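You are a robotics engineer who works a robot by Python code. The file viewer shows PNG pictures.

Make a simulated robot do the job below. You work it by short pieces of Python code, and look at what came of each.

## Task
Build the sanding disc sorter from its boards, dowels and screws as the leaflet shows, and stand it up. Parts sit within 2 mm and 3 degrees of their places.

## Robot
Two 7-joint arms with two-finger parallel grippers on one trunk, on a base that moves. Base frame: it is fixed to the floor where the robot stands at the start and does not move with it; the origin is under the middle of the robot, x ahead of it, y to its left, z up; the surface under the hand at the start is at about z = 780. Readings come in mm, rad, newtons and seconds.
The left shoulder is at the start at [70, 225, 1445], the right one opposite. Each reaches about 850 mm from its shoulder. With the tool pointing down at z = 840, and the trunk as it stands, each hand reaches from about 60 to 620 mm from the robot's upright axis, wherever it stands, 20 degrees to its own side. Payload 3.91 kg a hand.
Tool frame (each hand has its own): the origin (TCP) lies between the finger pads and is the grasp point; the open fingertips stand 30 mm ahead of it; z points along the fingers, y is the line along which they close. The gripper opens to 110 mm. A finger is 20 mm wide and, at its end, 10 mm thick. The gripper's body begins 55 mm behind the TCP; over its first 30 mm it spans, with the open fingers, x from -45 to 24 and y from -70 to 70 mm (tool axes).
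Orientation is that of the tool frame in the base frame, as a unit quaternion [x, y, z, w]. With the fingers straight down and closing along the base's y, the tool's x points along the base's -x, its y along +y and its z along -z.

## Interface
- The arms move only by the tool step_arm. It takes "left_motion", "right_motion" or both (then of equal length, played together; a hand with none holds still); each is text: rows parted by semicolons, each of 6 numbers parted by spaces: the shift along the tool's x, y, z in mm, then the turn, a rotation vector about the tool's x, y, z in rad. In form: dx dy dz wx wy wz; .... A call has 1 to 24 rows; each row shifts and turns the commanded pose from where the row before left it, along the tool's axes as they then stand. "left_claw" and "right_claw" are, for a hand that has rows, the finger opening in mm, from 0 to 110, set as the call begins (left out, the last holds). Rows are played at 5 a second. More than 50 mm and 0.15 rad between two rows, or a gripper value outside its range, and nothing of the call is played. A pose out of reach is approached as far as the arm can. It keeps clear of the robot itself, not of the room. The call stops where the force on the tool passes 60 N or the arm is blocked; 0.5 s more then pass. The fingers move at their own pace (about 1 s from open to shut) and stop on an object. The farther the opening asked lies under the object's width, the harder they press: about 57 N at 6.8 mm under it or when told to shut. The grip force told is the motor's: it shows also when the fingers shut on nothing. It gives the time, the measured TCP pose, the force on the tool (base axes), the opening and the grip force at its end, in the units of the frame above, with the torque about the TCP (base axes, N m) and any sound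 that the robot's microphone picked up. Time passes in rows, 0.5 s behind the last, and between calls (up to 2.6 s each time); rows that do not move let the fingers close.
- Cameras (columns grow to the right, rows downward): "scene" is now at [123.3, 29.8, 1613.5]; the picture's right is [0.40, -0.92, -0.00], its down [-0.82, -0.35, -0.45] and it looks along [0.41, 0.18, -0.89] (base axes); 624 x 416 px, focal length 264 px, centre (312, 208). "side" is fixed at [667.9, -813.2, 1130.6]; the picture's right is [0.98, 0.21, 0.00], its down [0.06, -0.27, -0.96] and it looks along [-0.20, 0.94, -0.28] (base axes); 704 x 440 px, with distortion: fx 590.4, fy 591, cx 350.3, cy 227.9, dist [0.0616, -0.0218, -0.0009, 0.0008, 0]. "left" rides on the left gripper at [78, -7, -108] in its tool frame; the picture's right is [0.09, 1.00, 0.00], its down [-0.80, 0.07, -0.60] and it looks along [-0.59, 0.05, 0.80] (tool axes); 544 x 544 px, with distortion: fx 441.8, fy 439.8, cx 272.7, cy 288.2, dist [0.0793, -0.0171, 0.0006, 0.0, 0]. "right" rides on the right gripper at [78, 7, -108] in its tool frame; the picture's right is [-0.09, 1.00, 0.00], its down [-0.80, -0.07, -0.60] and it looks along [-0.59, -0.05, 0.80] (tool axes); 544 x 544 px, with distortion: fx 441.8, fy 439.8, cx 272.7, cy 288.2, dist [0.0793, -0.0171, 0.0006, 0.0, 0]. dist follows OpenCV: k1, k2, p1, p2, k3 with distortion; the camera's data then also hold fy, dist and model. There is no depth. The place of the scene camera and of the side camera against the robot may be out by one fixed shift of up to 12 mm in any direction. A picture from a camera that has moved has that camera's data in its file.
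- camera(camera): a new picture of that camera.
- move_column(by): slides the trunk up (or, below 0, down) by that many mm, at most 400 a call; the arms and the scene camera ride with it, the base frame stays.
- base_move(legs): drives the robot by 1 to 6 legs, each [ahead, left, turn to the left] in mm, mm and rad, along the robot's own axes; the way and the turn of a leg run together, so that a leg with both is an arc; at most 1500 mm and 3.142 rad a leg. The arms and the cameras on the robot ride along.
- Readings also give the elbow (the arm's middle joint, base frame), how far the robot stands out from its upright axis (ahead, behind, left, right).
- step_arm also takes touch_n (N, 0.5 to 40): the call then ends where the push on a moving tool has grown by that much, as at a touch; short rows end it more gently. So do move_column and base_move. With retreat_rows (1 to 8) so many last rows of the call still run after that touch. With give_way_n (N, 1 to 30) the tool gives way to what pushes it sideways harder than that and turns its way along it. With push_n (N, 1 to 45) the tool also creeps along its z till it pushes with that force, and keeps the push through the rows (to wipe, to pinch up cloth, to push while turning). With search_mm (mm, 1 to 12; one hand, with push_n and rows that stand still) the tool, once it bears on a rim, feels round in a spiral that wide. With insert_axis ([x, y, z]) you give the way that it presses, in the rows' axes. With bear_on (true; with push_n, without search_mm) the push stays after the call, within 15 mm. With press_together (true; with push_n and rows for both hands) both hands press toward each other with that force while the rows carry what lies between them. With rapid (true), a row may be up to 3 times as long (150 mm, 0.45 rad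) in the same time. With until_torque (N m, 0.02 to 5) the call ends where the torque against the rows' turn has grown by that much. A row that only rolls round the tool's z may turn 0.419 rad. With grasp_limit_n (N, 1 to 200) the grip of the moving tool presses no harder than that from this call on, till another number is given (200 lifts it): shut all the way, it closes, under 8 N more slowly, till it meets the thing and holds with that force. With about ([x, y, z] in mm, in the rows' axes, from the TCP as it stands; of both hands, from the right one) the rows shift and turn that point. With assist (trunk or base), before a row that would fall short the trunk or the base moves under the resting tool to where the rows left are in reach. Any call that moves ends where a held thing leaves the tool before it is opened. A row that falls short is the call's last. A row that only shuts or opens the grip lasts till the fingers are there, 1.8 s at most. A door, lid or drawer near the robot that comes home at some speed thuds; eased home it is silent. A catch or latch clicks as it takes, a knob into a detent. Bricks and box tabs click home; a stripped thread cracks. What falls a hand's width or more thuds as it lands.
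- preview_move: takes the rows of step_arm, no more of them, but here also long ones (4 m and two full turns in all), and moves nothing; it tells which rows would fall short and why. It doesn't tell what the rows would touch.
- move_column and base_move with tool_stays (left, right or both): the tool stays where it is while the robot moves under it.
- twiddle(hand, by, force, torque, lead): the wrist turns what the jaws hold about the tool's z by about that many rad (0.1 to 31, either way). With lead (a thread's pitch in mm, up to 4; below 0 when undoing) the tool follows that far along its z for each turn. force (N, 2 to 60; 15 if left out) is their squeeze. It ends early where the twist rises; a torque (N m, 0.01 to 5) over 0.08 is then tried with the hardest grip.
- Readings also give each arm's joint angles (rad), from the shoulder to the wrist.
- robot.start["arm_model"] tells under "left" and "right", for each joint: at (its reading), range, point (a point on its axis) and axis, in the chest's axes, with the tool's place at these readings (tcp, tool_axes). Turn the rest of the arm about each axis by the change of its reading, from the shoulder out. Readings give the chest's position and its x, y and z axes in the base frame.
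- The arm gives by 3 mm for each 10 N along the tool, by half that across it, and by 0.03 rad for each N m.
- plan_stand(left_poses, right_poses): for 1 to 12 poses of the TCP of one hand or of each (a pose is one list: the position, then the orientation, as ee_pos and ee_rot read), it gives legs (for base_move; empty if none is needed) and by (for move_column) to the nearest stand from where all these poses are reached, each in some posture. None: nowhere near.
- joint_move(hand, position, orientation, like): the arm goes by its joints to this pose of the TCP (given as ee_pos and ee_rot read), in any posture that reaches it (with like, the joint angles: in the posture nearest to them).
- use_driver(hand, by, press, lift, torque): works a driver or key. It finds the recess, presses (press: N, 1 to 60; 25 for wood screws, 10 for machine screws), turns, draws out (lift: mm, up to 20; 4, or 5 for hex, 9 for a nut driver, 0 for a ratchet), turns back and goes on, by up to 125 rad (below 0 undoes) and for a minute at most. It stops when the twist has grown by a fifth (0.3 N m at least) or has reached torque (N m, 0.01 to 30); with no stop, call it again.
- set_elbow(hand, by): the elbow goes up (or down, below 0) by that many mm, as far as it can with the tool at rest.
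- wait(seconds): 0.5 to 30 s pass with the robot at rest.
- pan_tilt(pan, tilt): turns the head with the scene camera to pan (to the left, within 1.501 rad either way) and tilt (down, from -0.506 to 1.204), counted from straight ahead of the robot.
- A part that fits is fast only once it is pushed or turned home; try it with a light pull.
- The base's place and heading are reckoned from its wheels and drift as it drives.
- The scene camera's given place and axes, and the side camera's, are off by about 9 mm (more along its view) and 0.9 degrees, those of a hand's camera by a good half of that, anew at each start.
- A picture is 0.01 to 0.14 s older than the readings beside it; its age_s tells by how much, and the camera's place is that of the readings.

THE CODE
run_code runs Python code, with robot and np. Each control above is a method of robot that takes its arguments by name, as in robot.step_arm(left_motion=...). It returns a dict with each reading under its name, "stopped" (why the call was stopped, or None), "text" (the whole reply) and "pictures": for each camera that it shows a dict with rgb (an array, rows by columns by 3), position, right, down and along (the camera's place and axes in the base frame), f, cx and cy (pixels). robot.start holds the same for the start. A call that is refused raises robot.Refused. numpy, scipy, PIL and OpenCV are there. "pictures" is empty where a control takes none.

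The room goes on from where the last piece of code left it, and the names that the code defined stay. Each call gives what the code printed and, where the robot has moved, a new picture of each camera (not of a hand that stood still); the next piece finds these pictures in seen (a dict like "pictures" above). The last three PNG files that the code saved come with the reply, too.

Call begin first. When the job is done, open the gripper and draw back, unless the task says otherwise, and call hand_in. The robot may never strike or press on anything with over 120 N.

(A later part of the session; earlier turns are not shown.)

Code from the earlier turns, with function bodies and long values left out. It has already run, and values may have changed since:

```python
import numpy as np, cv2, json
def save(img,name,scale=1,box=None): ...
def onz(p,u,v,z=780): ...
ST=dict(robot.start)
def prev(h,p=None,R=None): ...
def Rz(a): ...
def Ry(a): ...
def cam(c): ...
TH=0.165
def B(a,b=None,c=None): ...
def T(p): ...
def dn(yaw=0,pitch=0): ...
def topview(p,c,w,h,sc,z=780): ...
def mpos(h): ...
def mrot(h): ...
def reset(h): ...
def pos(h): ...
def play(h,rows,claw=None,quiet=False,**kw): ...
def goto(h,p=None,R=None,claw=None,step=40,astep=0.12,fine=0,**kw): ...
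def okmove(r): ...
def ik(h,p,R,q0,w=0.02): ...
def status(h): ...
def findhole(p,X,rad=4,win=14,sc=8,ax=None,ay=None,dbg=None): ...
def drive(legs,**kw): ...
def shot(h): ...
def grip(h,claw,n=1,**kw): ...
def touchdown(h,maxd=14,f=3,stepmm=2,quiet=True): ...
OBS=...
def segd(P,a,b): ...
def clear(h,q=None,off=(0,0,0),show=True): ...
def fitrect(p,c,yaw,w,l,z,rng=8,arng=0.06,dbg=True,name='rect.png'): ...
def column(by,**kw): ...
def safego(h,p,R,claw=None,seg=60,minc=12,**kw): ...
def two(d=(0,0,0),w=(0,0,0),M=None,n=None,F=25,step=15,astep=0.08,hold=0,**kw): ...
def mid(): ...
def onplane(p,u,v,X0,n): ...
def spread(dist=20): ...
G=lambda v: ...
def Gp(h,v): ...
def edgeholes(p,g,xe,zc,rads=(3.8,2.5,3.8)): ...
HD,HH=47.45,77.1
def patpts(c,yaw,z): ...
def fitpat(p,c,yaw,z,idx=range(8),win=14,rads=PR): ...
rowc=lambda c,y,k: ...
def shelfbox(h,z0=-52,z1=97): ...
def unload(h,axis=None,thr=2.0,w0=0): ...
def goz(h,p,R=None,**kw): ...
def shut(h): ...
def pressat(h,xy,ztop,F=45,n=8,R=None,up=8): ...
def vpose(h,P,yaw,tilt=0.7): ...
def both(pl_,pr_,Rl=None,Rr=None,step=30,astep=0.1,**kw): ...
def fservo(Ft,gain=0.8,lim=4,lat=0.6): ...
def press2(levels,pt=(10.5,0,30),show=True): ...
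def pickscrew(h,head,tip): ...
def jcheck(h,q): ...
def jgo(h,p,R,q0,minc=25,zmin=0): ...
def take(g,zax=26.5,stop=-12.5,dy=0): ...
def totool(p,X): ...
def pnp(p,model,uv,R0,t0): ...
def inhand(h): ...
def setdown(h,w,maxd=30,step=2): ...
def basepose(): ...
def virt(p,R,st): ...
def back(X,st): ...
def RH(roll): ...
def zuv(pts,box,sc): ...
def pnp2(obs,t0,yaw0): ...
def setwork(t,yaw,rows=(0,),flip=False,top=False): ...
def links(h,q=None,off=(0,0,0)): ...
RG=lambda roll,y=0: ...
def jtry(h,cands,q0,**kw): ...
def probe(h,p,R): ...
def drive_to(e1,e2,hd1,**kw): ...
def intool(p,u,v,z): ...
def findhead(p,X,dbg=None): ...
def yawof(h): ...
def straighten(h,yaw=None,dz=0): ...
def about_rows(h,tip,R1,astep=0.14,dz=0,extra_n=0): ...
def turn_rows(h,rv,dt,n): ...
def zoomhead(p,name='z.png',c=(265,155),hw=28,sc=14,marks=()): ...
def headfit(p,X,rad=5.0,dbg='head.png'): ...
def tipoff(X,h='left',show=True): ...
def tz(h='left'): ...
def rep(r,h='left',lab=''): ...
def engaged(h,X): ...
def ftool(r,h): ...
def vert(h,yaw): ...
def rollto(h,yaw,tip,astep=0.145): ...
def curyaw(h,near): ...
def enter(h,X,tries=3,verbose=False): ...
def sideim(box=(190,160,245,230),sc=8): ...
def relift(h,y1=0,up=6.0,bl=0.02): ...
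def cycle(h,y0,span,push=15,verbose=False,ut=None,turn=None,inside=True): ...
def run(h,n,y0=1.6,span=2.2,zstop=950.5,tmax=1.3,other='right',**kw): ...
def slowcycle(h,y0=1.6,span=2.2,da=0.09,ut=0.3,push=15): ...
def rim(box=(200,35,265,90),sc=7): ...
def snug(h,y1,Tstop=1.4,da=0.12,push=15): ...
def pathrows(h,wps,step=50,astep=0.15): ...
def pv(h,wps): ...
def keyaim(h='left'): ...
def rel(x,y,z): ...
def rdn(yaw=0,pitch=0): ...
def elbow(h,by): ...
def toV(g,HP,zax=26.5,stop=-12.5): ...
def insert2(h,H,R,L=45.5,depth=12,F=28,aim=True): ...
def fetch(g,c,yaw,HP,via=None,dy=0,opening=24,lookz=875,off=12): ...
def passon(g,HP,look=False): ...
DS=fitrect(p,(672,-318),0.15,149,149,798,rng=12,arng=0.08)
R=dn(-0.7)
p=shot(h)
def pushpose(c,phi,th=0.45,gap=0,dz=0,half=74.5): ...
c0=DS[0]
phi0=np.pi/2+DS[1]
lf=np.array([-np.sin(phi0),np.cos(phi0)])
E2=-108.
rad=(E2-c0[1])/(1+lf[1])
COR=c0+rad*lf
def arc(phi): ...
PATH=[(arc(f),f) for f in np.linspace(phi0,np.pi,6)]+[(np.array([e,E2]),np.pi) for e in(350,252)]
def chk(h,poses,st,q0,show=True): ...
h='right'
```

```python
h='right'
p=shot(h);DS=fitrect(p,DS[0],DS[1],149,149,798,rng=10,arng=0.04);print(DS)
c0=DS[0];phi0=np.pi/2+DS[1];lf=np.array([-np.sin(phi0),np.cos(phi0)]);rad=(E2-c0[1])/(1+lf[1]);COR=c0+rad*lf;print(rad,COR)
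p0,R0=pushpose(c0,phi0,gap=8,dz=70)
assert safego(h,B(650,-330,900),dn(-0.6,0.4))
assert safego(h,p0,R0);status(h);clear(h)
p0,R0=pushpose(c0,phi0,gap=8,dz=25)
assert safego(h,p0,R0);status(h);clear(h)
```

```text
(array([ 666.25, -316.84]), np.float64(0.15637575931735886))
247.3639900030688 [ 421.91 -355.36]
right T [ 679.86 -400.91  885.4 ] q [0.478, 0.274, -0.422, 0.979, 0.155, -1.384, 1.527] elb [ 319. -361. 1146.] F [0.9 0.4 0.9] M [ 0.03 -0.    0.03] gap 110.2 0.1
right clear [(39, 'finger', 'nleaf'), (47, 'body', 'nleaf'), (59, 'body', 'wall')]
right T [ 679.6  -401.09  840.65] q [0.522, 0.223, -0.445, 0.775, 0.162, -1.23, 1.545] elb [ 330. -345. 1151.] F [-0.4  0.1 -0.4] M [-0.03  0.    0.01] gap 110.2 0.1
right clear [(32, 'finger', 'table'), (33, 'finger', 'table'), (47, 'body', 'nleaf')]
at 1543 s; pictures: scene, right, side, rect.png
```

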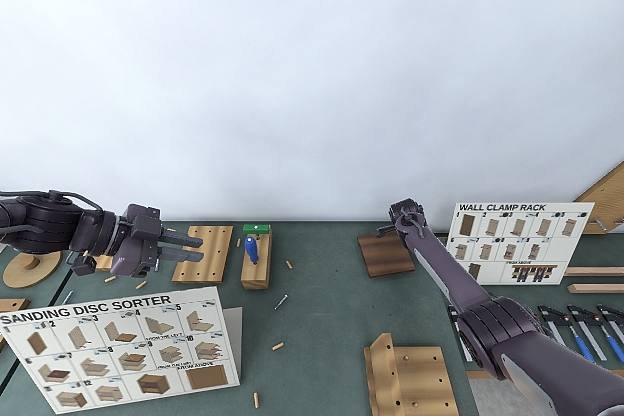

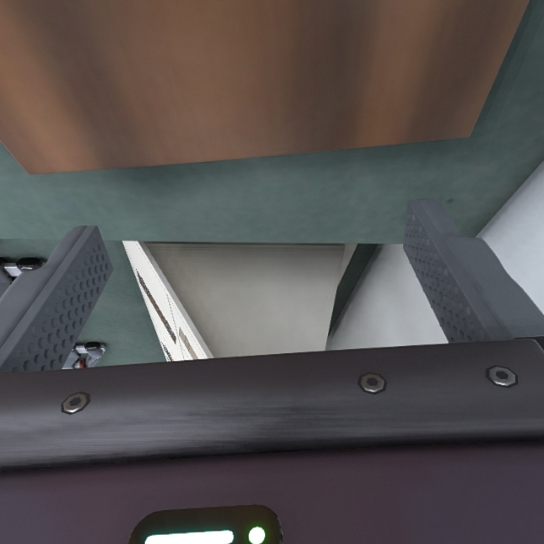

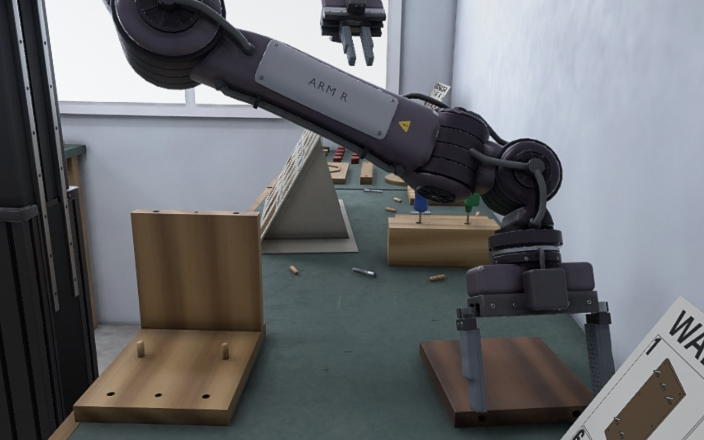

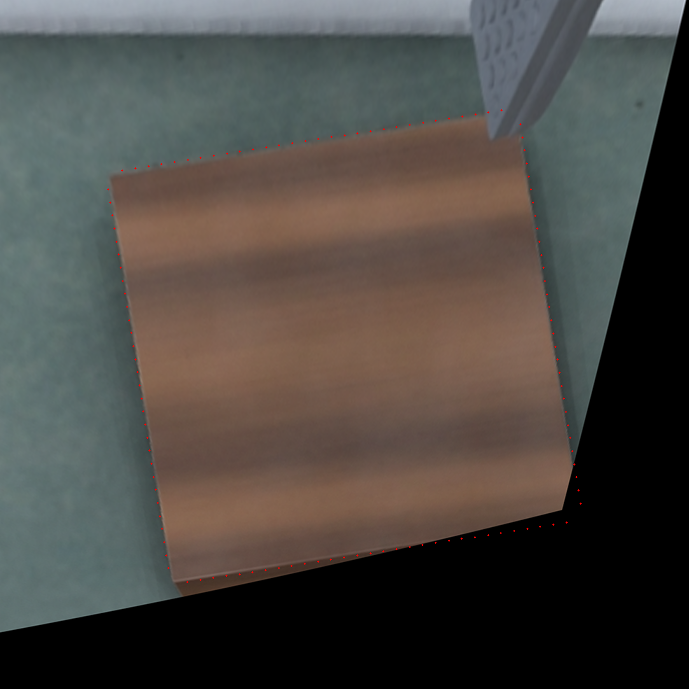

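```python
def follow(h,poses,**kw):
    rows=pathrows(h,poses);return play(h,rows,**kw)
p0,R0=pushpose(c0,phi0,gap=8)
r=goto(h,p0,R0,step=8,touch_n=5);status(h);assert okmove(r)
r=goto(h,*pushpose(c0,phi0),step=3);status(h)
fs=np.linspace(phi0,np.pi,33)
r=follow(h,[pushpose(arc(f),f) for f in fs[1:9]]);status(h)
r=follow(h,[pushpose(arc(f),f) for f in fs[9:17]]);status(h);clear(h)
```

```text
right T [ 679.43 -401.17  815.22] q [0.585, 0.175, -0.445, 0.586, 0.152, -1.119, 1.557] elb [ 345. -331. 1159.] F [-0.  -0.2 -0.4] M [-0.01  0.    0.  ] gap 110.2 0.0
right T [ 678.45 -393.1   815.22] q [0.576, 0.168, -0.456, 0.604, 0.166, -1.133, 1.559] elb [ 346. -328. 1161.] F [-0.2 -0.2  0.1] M [ 0.01 -0.    0.  ] gap 110.2 0.1
right T [ 675.71 -302.31  815.22] q [0.487, 0.164, -0.639, 0.813, 0.108, -1.143, 1.485] elb [ 324. -323. 1142.] F [ 1.  -0.1  0.3] M [-0.02 -0.01 -0.02] gap 110.2 0.1
right T [ 641.85 -217.61  816.1 ] q [0.386, 0.222, -0.827, 1.072, 0.052, -1.134, 1.421] elb [ 292. -338. 1127.] F [0.9 0.  0.7] M [ 0.02  0.01 -0.06] gap 110.2 0.0
right clear [(8, 'finger', 'table'), (9, 'finger', 'table'), (68, 'fore', 'work')]
at 1550 s; pictures: scene, right, side
```

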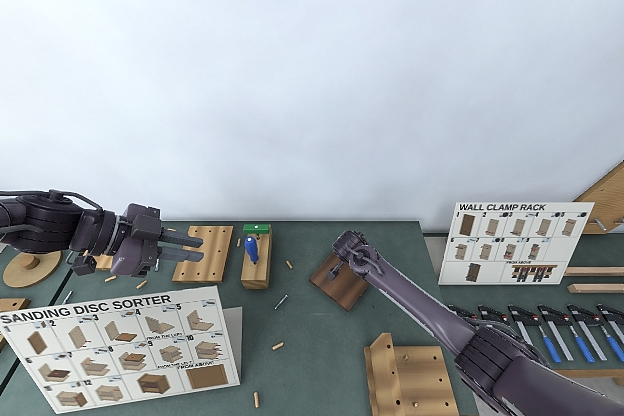

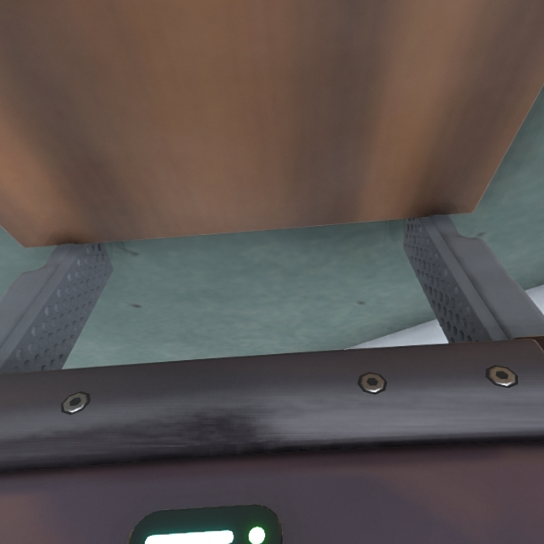

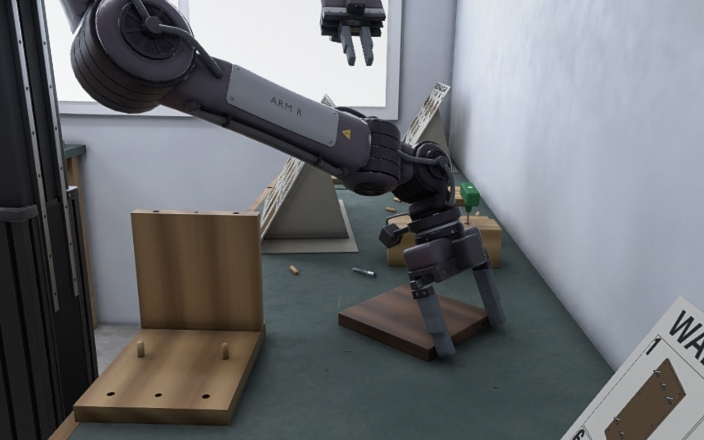

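```python
r=follow(h,[pushpose(arc(f),f) for f in fs[17:23]]);status(h);clear(h)
r=goto(h,*pushpose(arc(fs[22]),fs[22],gap=6),step=3)
elbow(h,70);clear(h)
r=goto(h,*pushpose(arc(fs[22]),fs[22],gap=4),step=3)
r=follow(h,[pushpose(arc(f),f) for f in fs[22:28]]);status(h);c_=clear(h);assert c_[0]>5
r=follow(h,[pushpose(arc(f),f) for f in fs[28:]]);status(h);clear(h)
```

```text
right T [ 597.39 -164.73  815.42] q [0.321, 0.281, -0.972, 1.243, 0.054, -1.108, 1.342] elb [ 271. -353. 1119.] F [ 1.  -1.8  2.3] M [-0.03  0.05  0.07] gap 110.2 0.0
right clear [(6, 'finger', 'table'), (6, 'finger', 'table'), (46, 'fore', 'work')]
[]
right T [ 601.87 -166.82  815.2 ] q [0.768, 0.353, -1.525, 1.171, -0.62, -0.935, 2.377] elb [ 367. -373. 1190.] F [ 0.6  0.3 -0.1] M [0.01 0.01 0.03] gap 110.2 0.0
right clear [(7, 'finger', 'table'), (7, 'finger', 'table'), (73, 'body', 'table')]
right T [ 551.63 -131.45  815.58] q [0.785, 0.384, -1.676, 1.344, -0.555, -0.949, 2.3] elb [ 368. -382. 1190.] F [0.8 0.1 0.7] M [ 0.01 -0.   -0.03] gap 110.2 0.0
right clear [(7, 'finger', 'table'), (7, 'finger', 'table'), (74, 'body', 'table')]
right T [ 499.46 -108.14  815.87] q [0.829, 0.412, -1.852, 1.497, -0.45, -0.948, 2.204] elb [ 372. -389. 1201.] F [0.3 0.9 0. ] M [0.   0.03 0.  ] gap 110.2 0.0
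right clear [(7, 'finger', 'table'), (7, 'finger', 'table'), (67, 'wrist', 'work')]
at 1558 s; pictures: scene, right, side
```

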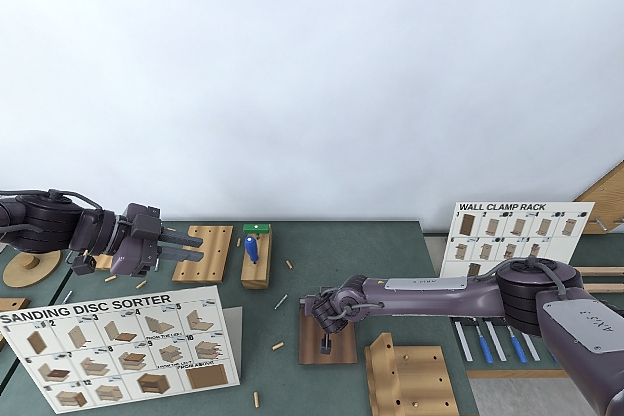

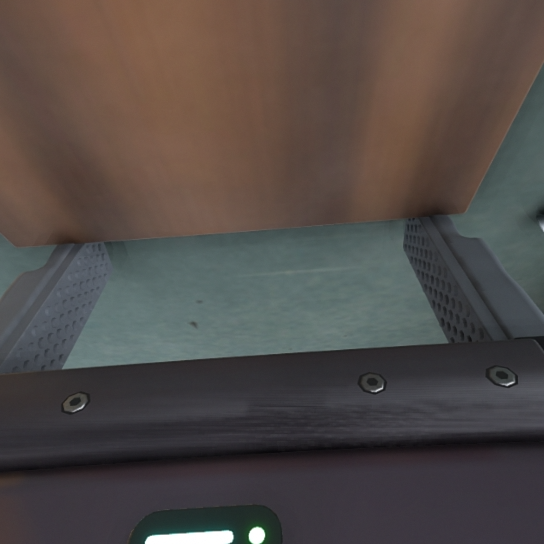

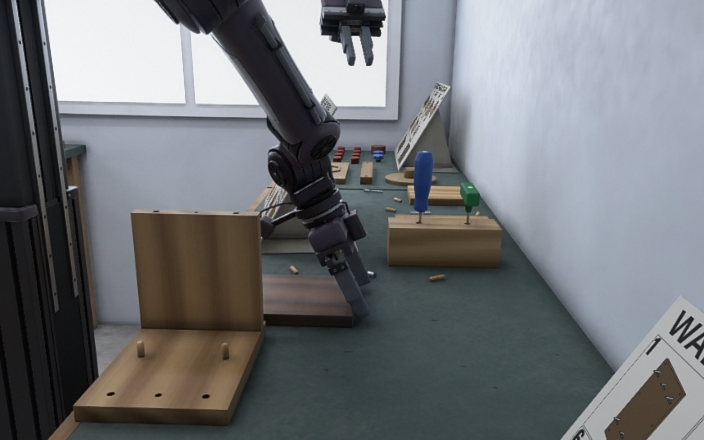

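```python
r=drive([[-120,0,0]]);status('right');clear('right');clear('left')
s=cam('scene');save(topview(s,(300,-130),500,300,2,780),'top.png')
```

```text
base [-18.63 -60.76] hd -0.008 []
right T [ 380.96 -107.84  817.  ] q [0.827, 0.414, -1.852, 1.497, -0.45, -0.948, 2.204] elb [ 255. -389. 1201.] F [-0.7 -0.7 -0.3] M [0.02 0.02 0.05] gap 110.2 0.0
right clear [(7, 'finger', 'table'), (7, 'finger', 'table'), (32, 'finger', 'work')]
left clear [(95, 'finger', 'leaf'), (119, 'finger', 'leaf'), (127, 'body', 'leaf')]
at 1563 s; pictures: scene, right, left, side, top.png
```

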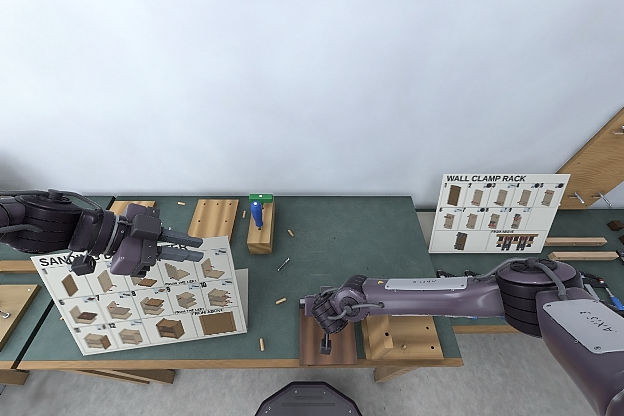

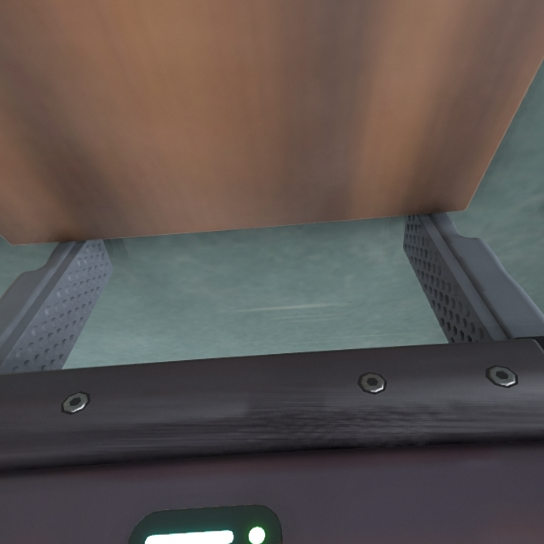

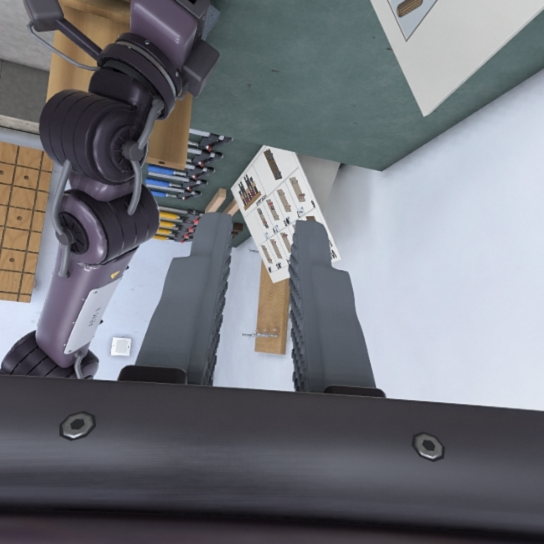

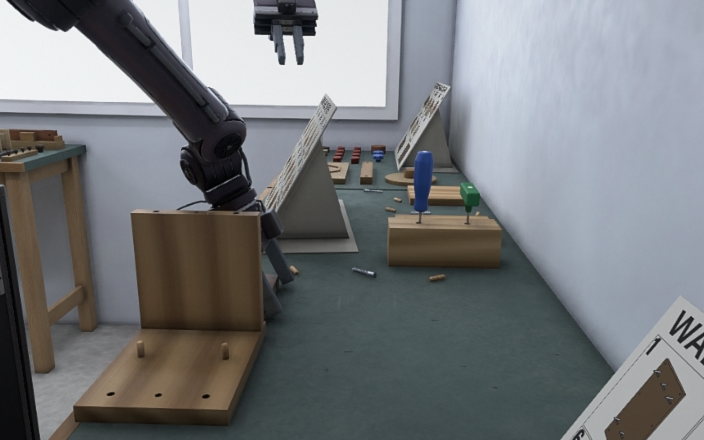

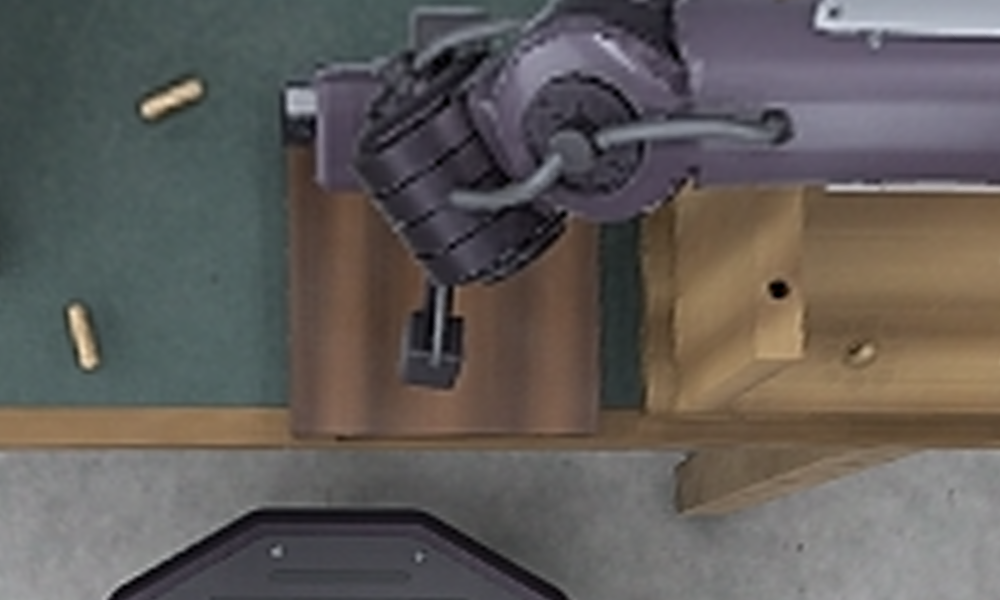

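```python
h='right';reset(h)
r=goto(h,*pushpose((255.5,-108),np.pi),step=8);status(h);clear(h)
r=goto(h,*pushpose((255.5,-108),np.pi,gap=12),step=6)
r=goto(h,pos(h)+[0,0,50],None,step=20)
assert safego(h,B(330,-108,950),dn(0.3,0.2));status(h)
assert safego(h,B(265,-108,1000),dn(0.5,0.0),claw=110);status(h)
p=shot(h);DS=fitrect(p,(255.5,-108),0,149,149,798,rng=8,arng=0.04);print(DS)
```

```text
right T [ 334.33 -107.97  816.33] q [0.794, 0.443, -1.915, 1.602, -0.367, -1.044, 2.199] elb [ 244. -399. 1194.] F [ 2.  -0.4  2.3] M [-0.06 -0.02  0.02] gap 110.2 0.0
right clear [(6, 'finger', 'table'), (6, 'finger', 'table'), (34, 'finger', 'work')]
right T [ 329.74 -107.92  949.82] q [0.805, 0.518, -1.405, 1.902, -1.382, -0.864, 2.456] elb [ 246. -420. 1209.] F [-0.   0.4 -0.2] M [-0.03  0.01 -0.02] gap 110.2 0.0
right T [ 264.93 -107.76  999.9 ] q [1.225, 0.408, -1.735, 2.089, -1.468, -0.433, 2.749] elb [ 315. -387. 1292.] F [ 0.1 -0.  -0.2] M [ 0.    0.01 -0.03] gap 110.2 0.0
(array([ 256.63, -110.98]), np.float64(-0.0027815276117597433))
at 1571 s; pictures: scene, right, side, rect.png
```

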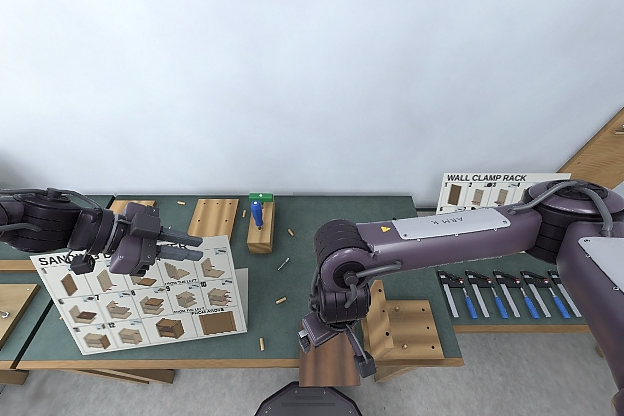

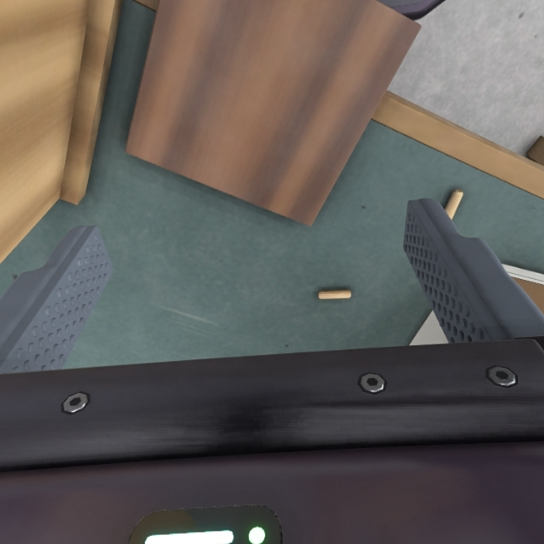

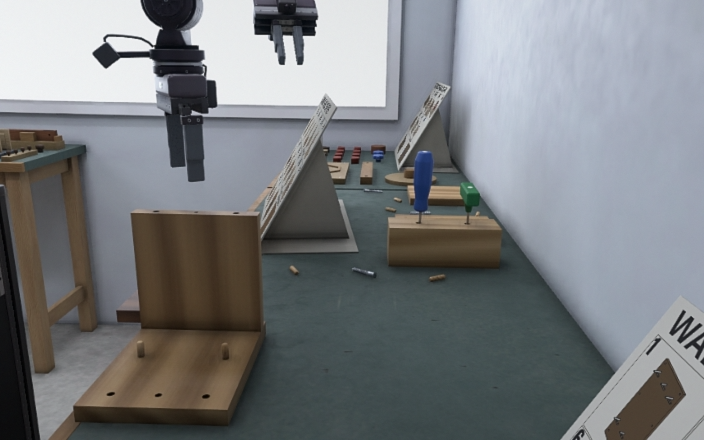

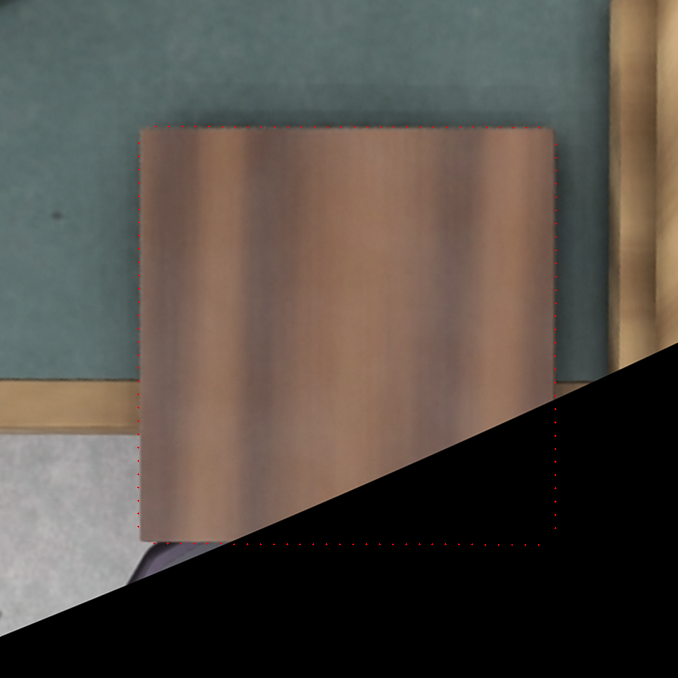

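```python
st=(-110,165,-0.815,-30)
RS=RH(np.pi/2)
print(T(RS[:,0]),T(RS[:,1]),T(RS[:,2]))
def pitchR(a): return Rz(TH)@Ry(a)@Rz(-TH)@RS
poses=[(B(110,-111,880),RS),(B(120,-111,789),RS),(B(190,-111,789),RS),(B(190,-111,900),RS),(B(230,-111,980),pitchR(0.8)),(B(280,-111,980),pitchR(np.pi/2)),(B(280,-111,980),dn(0.8)),(B(280,-111,980),dn(0))]
print(np.abs(pitchR(np.pi/2)-dn(np.pi/2)).max())
chk('right',poses,st,[-0.023,0.257,-0.77,1.15,-0.038,0.628,-1.431])
r=drive_to(-110,165,-0.815);status('left');status('right');clear('left');clear('right')
```

```text
[-0. -1. -0.] [-0.  0. -1.] [ 1.  0. -0.]
4.440892098500626e-16
   [ 110. -111.  880.] [-0.3   0.49 -0.71  1.51  0.02  0.61 -1.41] 0 0.0 (137, 'finger', 'work')
   [ 120. -111.  789.] [-0.11  0.29 -0.78  1.   -0.    0.86 -1.45] 0 0.0 (138, 'finger', 'work')
   [ 190. -111.  789.] [ 0.03  0.14 -0.81  0.83 -0.01  0.83 -1.46] 0 0.0 (107, 'finger', 'work')
   [ 190. -111.  900.] [-0.15  0.36 -0.75  1.46 -0.    0.47 -1.42] 0 0.0 (102, 'finger', 'work')
   [ 230. -111.  980.] [ 0.02  0.25 -0.64  1.92 -0.45 -0.94 -1.16] 0 0.0 (110, 'finger', 'work')
   [ 280. -111.  980.] [ 0.37 -0.33 -0.49  1.31 -0.41 -1.81 -1.41] 0 0.0 (105, 'finger', 'work')
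   [ 280. -111.  980.] [ 0.37 -0.29 -0.6   1.34 -0.07 -1.81 -0.89] 0 0.0 (62, 'finger', 'work')
   [ 280. -111.  980.] [ 0.4  -0.27 -0.7   1.33  0.29 -1.81 -0.36] 0 0.0 (43, 'finger', 'work')
base [-107.56  163.18] hd -0.809 []
left T [ 325.88   41.13 1140.8 ] q [1.271, 1.628, -1.504, 2.206, -0.756, 0.396, 0.932] elb [ 324.  474. 1394.] F [-0.5  0.6 -0.6] M [0.01 0.03 0.01] gap 20.1 0.2
right T [ 53.74 -71.19 999.1 ] q [1.223, 0.407, -1.733, 2.086, -1.468, -0.429, 2.747] elb [-108. -305. 1291.] F [ 0.3 -0.4 -0.1] M [ 0.01  0.02 -0.01] gap 110.2 0.0
left clear [(109, 'cam', 'leaf'), (147, 'neck', 'leaf'), (150, 'body', 'leaf')]
right clear [(216, 'finger', 'work'), (218, 'body', 'work'), (239, 'neck', 'work')]
at 1575 s; pictures: scene, right, left, side
```

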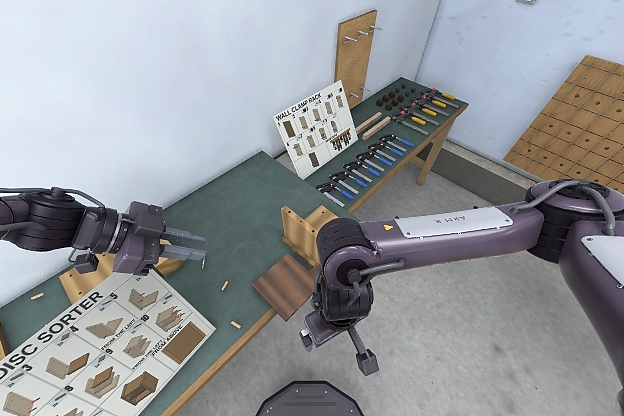

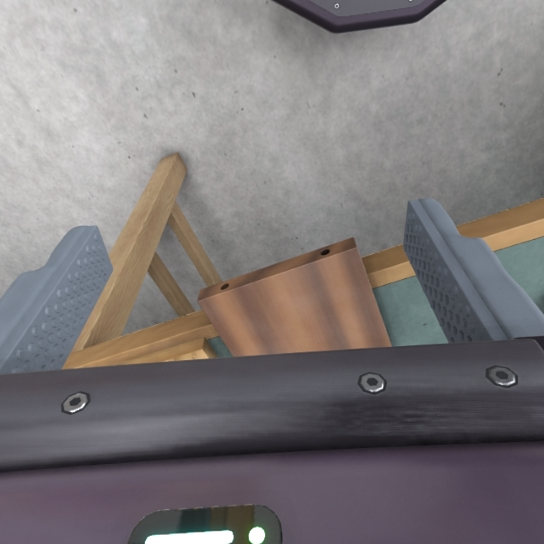

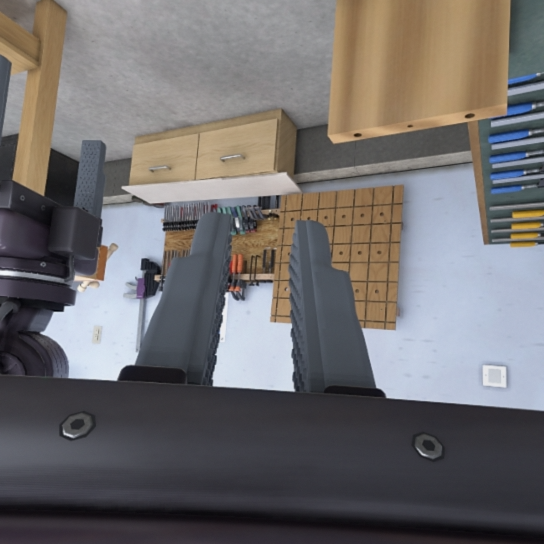

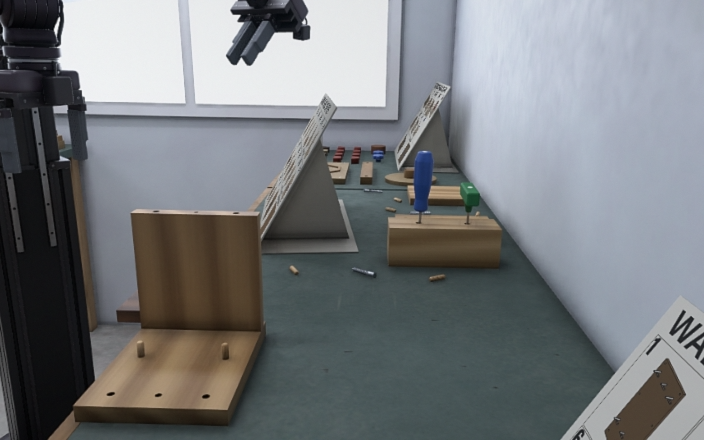

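```python
h='right'
wp=[(B(70,-150,960),dn(0.7)),(B(70,-160,930),dn(np.pi/2)),(B(80,-140,900),pitchR(0.8)),(B(90,-111,880),RS)]
print(pv(h,wp))
for p_,R_ in wp:
    r=goto(h,p_,R_,claw=50);status(h);assert okmove(r)
```

```text
every row is in reach
right T [  70.56 -150.01  960.15] q [1.443, 0.475, -2.04, 1.913, -1.105, -0.279, 1.463] elb [-124. -321. 1352.] F [ 0.3 -0.1  1. ] M [ 0.03 -0.    0.01] gap 50.3 0.1
right T [  69.85 -159.83  929.93] q [1.499, 0.408, -2.206, 1.855, -0.942, -0.244, 0.579] elb [-104. -317. 1361.] F [-0.6  1.1  0.2] M [ 0.02 -0.   -0.01] gap 50.3 0.0
right T [  80.47 -140.06  900.12] q [0.944, 0.885, -2.155, 1.951, 0.321, -0.487, -0.543] elb [-272. -306. 1265.] F [ 0.1 -0.3  0.5] M [ 0.02 -0.03  0.  ] gap 50.3 0.1
right T [  89.99 -110.72  879.75] q [0.368, 0.541, -1.997, 1.203, 1.222, 0.305, -0.595] elb [-262. -202. 1140.] F [-0.8  1.1  0.2] M [ 0.    0.02 -0.01] gap 50.3 0.0
at 1583 s; pictures: scene, right, side
```

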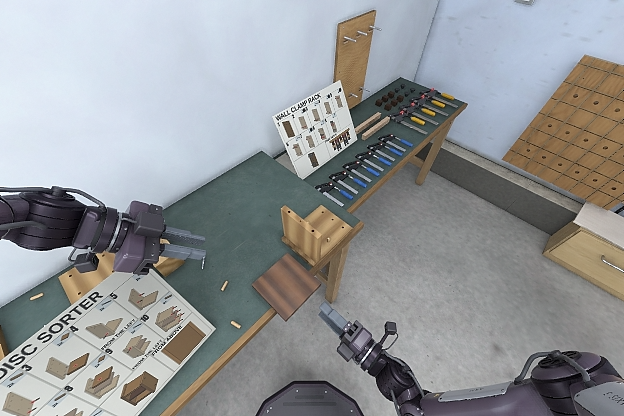

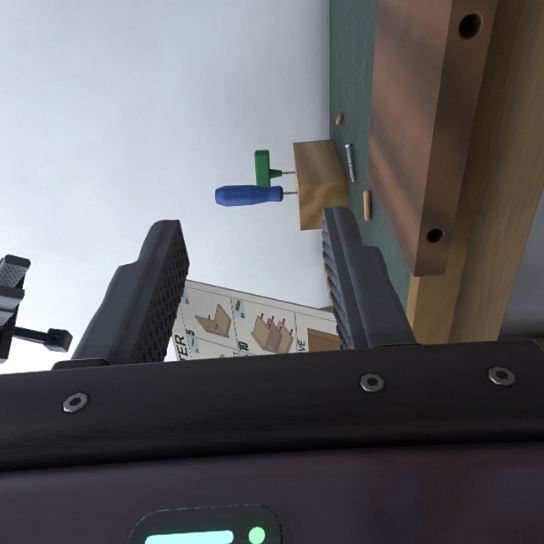

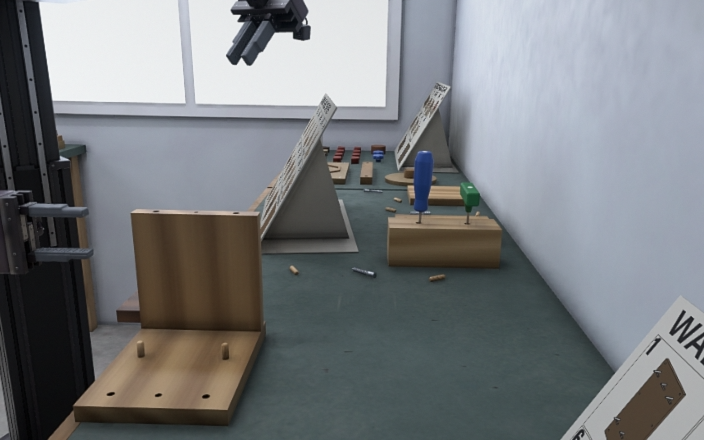

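```python
def edgepair(p,c,yaw=0,z=789.,show=True):
    """the two dowel holes of a level board's edge that faces the robot; c is the edge's middle"""
    ay=B(0,0,-1);ax=B(np.sin(yaw),-np.cos(yaw),0);out=[]
    for k in(-HD,HD):
        X=B(c[0],c[1],z)+ax*k;f=findhole(p,X,3.8,14,ax=ax,ay=ay)
        out.append(None if f is None else f[0])
    if any(o is None for o in out): print('holes',out);return None
    o=np.array(p['position']);a,b=out
    Hs=[o+(x-o)*(z-o[2])/(x[2]-o[2]) for x in out]
    sc_=2*HD/np.linalg.norm(a-b);Hk=[o+(x-o)*sc_ for x in out]
    if show: print('on z',T(Hs[0]),T(Hs[1]),'%.1f'%np.linalg.norm(Hs[0]-Hs[1]),'| by spacing',T(Hk[0]),T(Hk[1]))
    return Hs,Hk
p=shot(h);print(T(onz(p,470,25,789)),T(onz(p,435,235,789)))
E=edgepair(p,(182,-111))
r=goto(h,B(100,-111,790),RS,step=20,fine=1);status(h)
p=shot(h);E2_=edgepair(p,T((E[1][0]+E[1][1])/2)[:2]) if E else None
```

```text
[ 185.27 -161.18  789.  ] [185.11 -65.94 789.  ]
on z [186.19 -65.1  789.  ] [ 185.94 -160.8   789.  ] 95.7 | by spacing [184.51 -66.1  789.62] [ 184.51 -161.    789.53]
right T [ 100.25 -110.77  790.02] q [0.091, 0.068, -1.386, 0.323, 1.1, 0.916, -0.452] elb [-200.  -63. 1096.] F [-0.8 -0.3 -0.8] M [-0.01  0.02  0.04] gap 50.3 0.0
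on z [186.1  -64.28 789.  ] [ 185.21 -160.18  789.  ] 95.9 | by spacing [184.32 -65.42 788.9 ] [ 184.32 -160.32  788.95]
at 1586 s; pictures: scene, right, side
```

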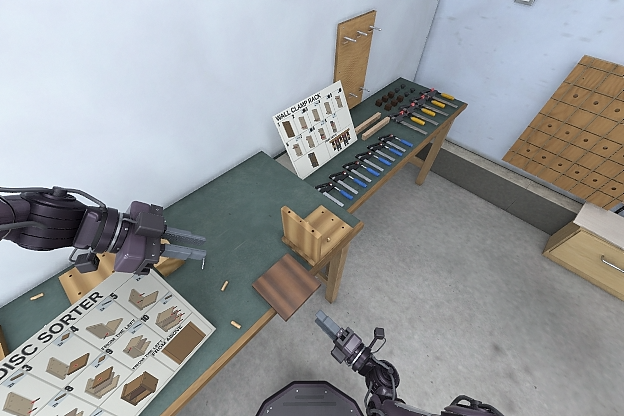

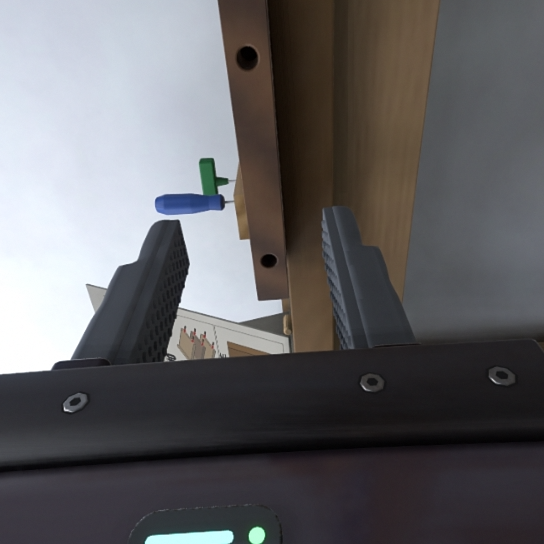

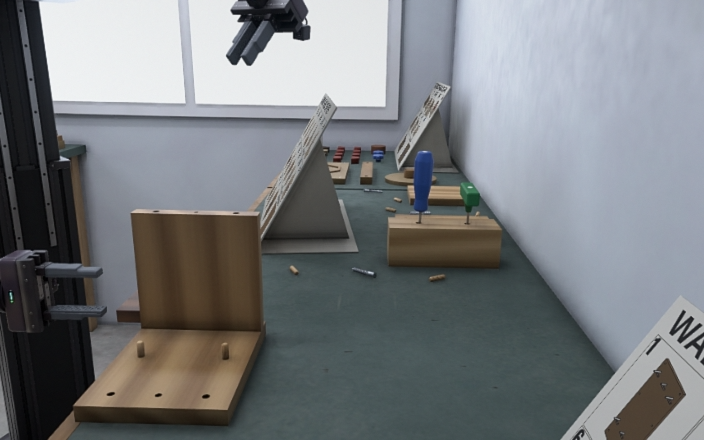

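```python
dd=pos(h)-p['tp']
tgt=B(192,-113.0,789.3)+dd*0.5
r=goto(h,tgt+B(-45,0,0),RS,claw=36,step=20,fine=1)
r=goto(h,tgt,RS,step=8,touch_n=4);status(h);assert okmove(r)
p=shot(h);print('tcp in picture',T(p['tp']),'yaw',T(p['tR'][:,2]))
r=grip(h,0,3);status(h)
GD=dict(tcp=mpos(h),R=mrot(h),est=pos(h))
r=goto(h,pos(h)+[0,0,25],None,step=8);status(h)
r=goto(h,pos(h)+[0,0,100],None,step=20);status(h)
```

```text
right T [ 192.23 -113.21  789.32] q [0.206, -0.077, -1.133, 0.26, 0.632, 1.014, -0.855] elb [-144.  -64. 1104.] F [ 0.2 -0.2  0. ] M [ 0.02 -0.    0.01] gap 36.3 0.1
tcp in picture [ 192.69 -113.13  789.52] yaw [1. 0. 0.]
right T [ 192.36 -113.29  789.37] q [0.206, -0.077, -1.133, 0.26, 0.634, 1.014, -0.853] elb [-144.  -64. 1104.] F [-0.3 -0.6  0.6] M [-0.01 -0.01 -0.01] gap 17.8 56.9
right T [ 192.61 -113.54  814.18] q [0.202, 0.099, -1.407, 0.562, 0.834, 0.735, -0.677] elb [-182.  -95. 1101.] F [-0.2 -0.2 -2.9] M [-0.01  0.18  0.01] gap 17.8 57.0
right T [ 192.5  -113.84  914.16] q [0.332, 0.492, -1.62, 1.311, 0.817, 0.328, -0.812] elb [-252. -191. 1135.] F [ 0.   0.2 -2.5] M [-0.02  0.16  0.  ] gap 17.8 57.4
at 1593 s; pictures: scene, right, side
```

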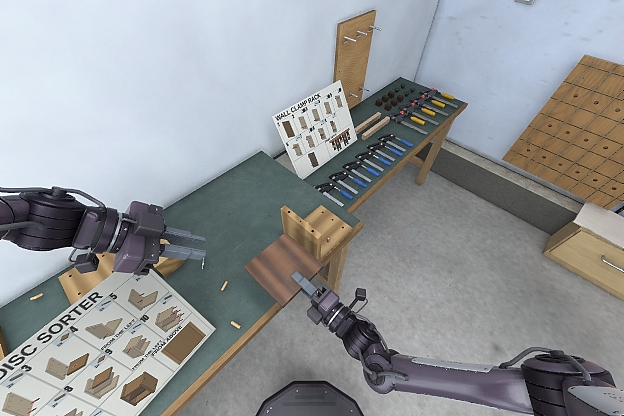

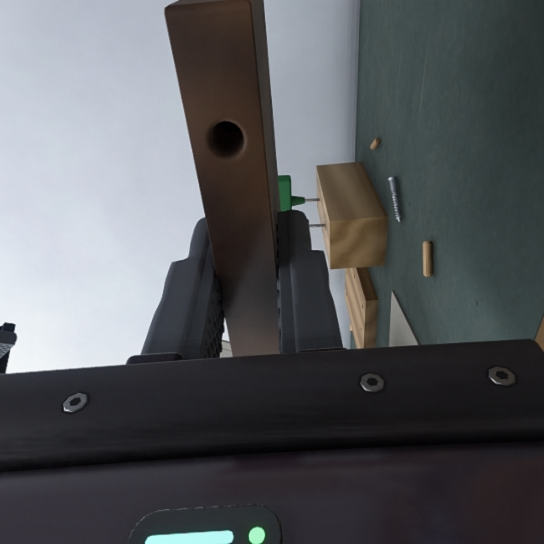

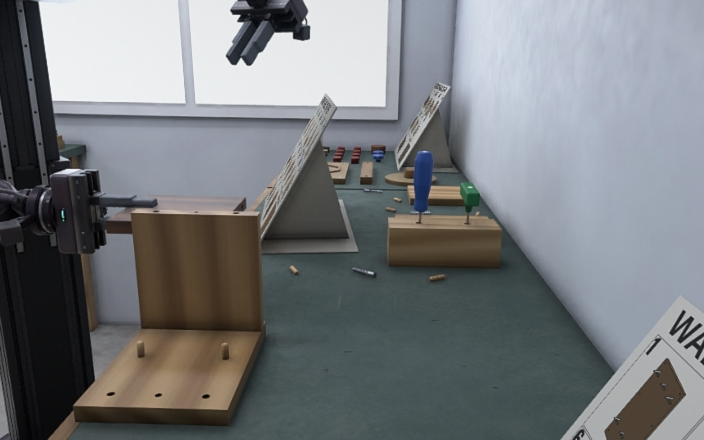

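```python
h='right'
p=shot(h);f=findhole(p,p['tp']+p['tR']@[HD,0,-8],3.8,10,ax=p['tR'][:,1],ay=p['tR'][:,0]);print('hole in tool',totool(p,f[0]),f[1:])
print('corners',intool(p,165,6,-8),intool(p,250,0,-8))
wp=[(B(160,-111,985),RS),(B(150,-100,1000),pitchR(0.8)),(B(150,-90,985),pitchR(np.pi/2)),(B(120,-90,985),dn(0.6)),(B(110,-90,985),dn(-0.3))]
print(pv(h,wp))
for p_,R_ in wp[:3]:
    r=goto(h,p_,R_,astep=0.09);status(h);assert okmove(r)
```

```text
hole in tool [47.83 -0.22 -8.  ] (np.float64(4.174186855648015), np.float64(0.1233254033669262))
corners [73.98 -7.92 -8.  ] [73.66  8.73 -8.  ]
every row is in reach
right T [ 160.03 -111.03  985.12] q [0.363, 0.721, -1.655, 1.703, 0.803, 0.206, -0.925] elb [-296. -229. 1171.] F [-1.1  0.3 -2.8] M [-0.02  0.16 -0.02] gap 17.8 56.9
right T [ 149.8  -100.14 1000.05] q [0.66, 0.848, -1.531, 2.15, -0.127, -0.764, -0.525] elb [-282. -280. 1226.] F [ 0.5 -0.2 -2.3] M [-0.02  0.13  0.02] gap 17.8 57.0
right T [149.72 -90.1  985.15] q [1.185, 0.244, -1.623, 1.7, -1.466, -0.391, 0.637] elb [ -69. -275. 1280.] F [ 0.2 -0.  -2.5] M [ 0.02 -0.04 -0.01] gap 17.8 57.1
at 1599 s; pictures: scene, right, side
```

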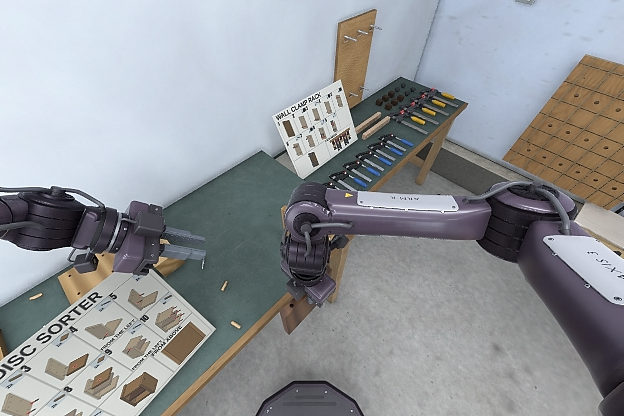

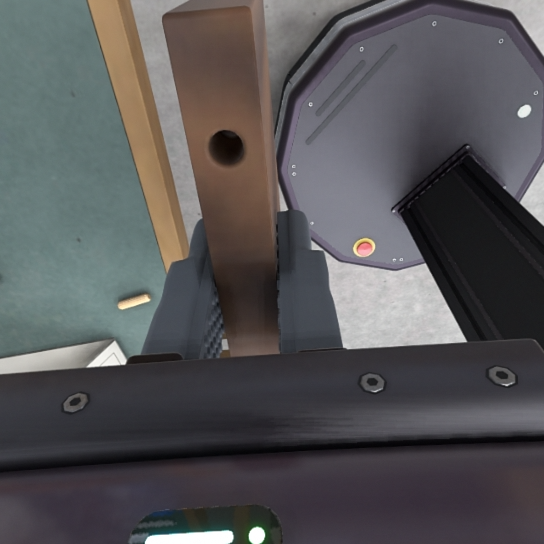

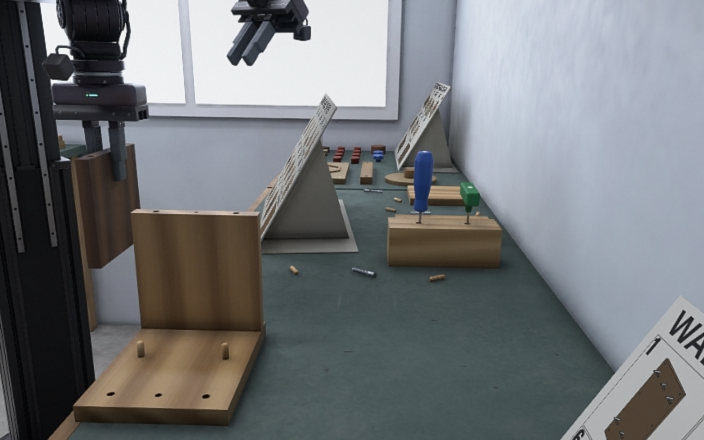

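```python
p=shot(h);f=findhole(p,p['tp']+p['tR']@[HD,0,-8],3.8,10,ax=p['tR'][:,1],ay=p['tR'][:,0]);print('hole in tool',totool(p,f[0]),f[1:])
r=column(50)
wp=[(B(130,-100,1000),dn(0.6)),(B(100,-120,1000),dn(-0.2))]
print(pv(h,wp))
for p_,R_ in wp:
    r=goto(h,p_,R_,astep=0.09);status(h);assert okmove(r)
p=shot(h);f=findhole(p,p['tp']+p['tR']@[HD,0,-8],3.8,10,ax=p['tR'][:,1],ay=p['tR'][:,0]);print('hole in tool',totool(p,f[0]),f[1:])
c,hd=basepose();print(Rz(-hd)[:2,:2]@(T(pos(h))[:2]-c))
chk('right',[(B(311,-312,z),dn(0)) for z in(1000,965,940)],(-90,-240,0,0),ST['right_joint angles'])
chk('right',[(B(311,-312,z),dn(0)) for z in(1000,965,940)],(-40,-160,-0.3,0),ST['right_joint angles']);pass
```

```text
hole in tool [45.76 -0.23 -8.  ] (np.float64(4.209534993965635), np.float64(0.08308204407061215))
every row is in reach
right T [ 130.02 -100.31  999.35] q [1.279, 0.271, -1.85, 1.724, -1.258, -0.339, 1.607] elb [ -74. -288. 1349.] F [ 0.9 -0.  -1.9] M [-0.02  0.   -0.01] gap 17.8 57.1
right T [  99.87 -120.06 1000.23] q [1.232, 0.398, -1.812, 1.806, -1.278, -0.394, 2.353] elb [-109. -303. 1348.] F [ 1.  -0.4 -2.7] M [-0.01  0.01 -0.02] gap 17.8 57.3
hole in tool [45.94 -0.14 -8.  ] (np.float64(4.211620147113794), np.float64(0.07041543724949045))
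[348.13 -45.41]
   [ 311. -312. 1000.] [ 1.2   0.46 -1.71  1.66 -1.29 -0.35  2.74] 0 0.0 (50, 'finger', 'work')
   [ 311. -312.  965.] [ 1.15  0.43 -1.75  1.57 -1.2  -0.38  2.68] 0 0.0 (41, 'finger', 'work')
   [ 311. -312.  940.] [ 1.11  0.41 -1.78  1.51 -1.14 -0.39  2.63] 0 0.0 (36, 'body', 'work')
   [ 311. -312. 1000.] [ 1.22  0.37 -1.75  1.67 -1.29 -0.36  2.55] 0 0.0 (50, 'finger', 'work')
   [ 311. -312.  965.] [ 1.16  0.35 -1.8   1.59 -1.2  -0.39  2.48] 0 0.0 (41, 'finger', 'work')
   [ 311. -312.  940.] [ 1.13  0.33 -1.83  1.52 -1.14 -0.4   2.43] 0 0.0 (36, 'body', 'work')
at 1605 s; pictures: scene, right, left, side
```

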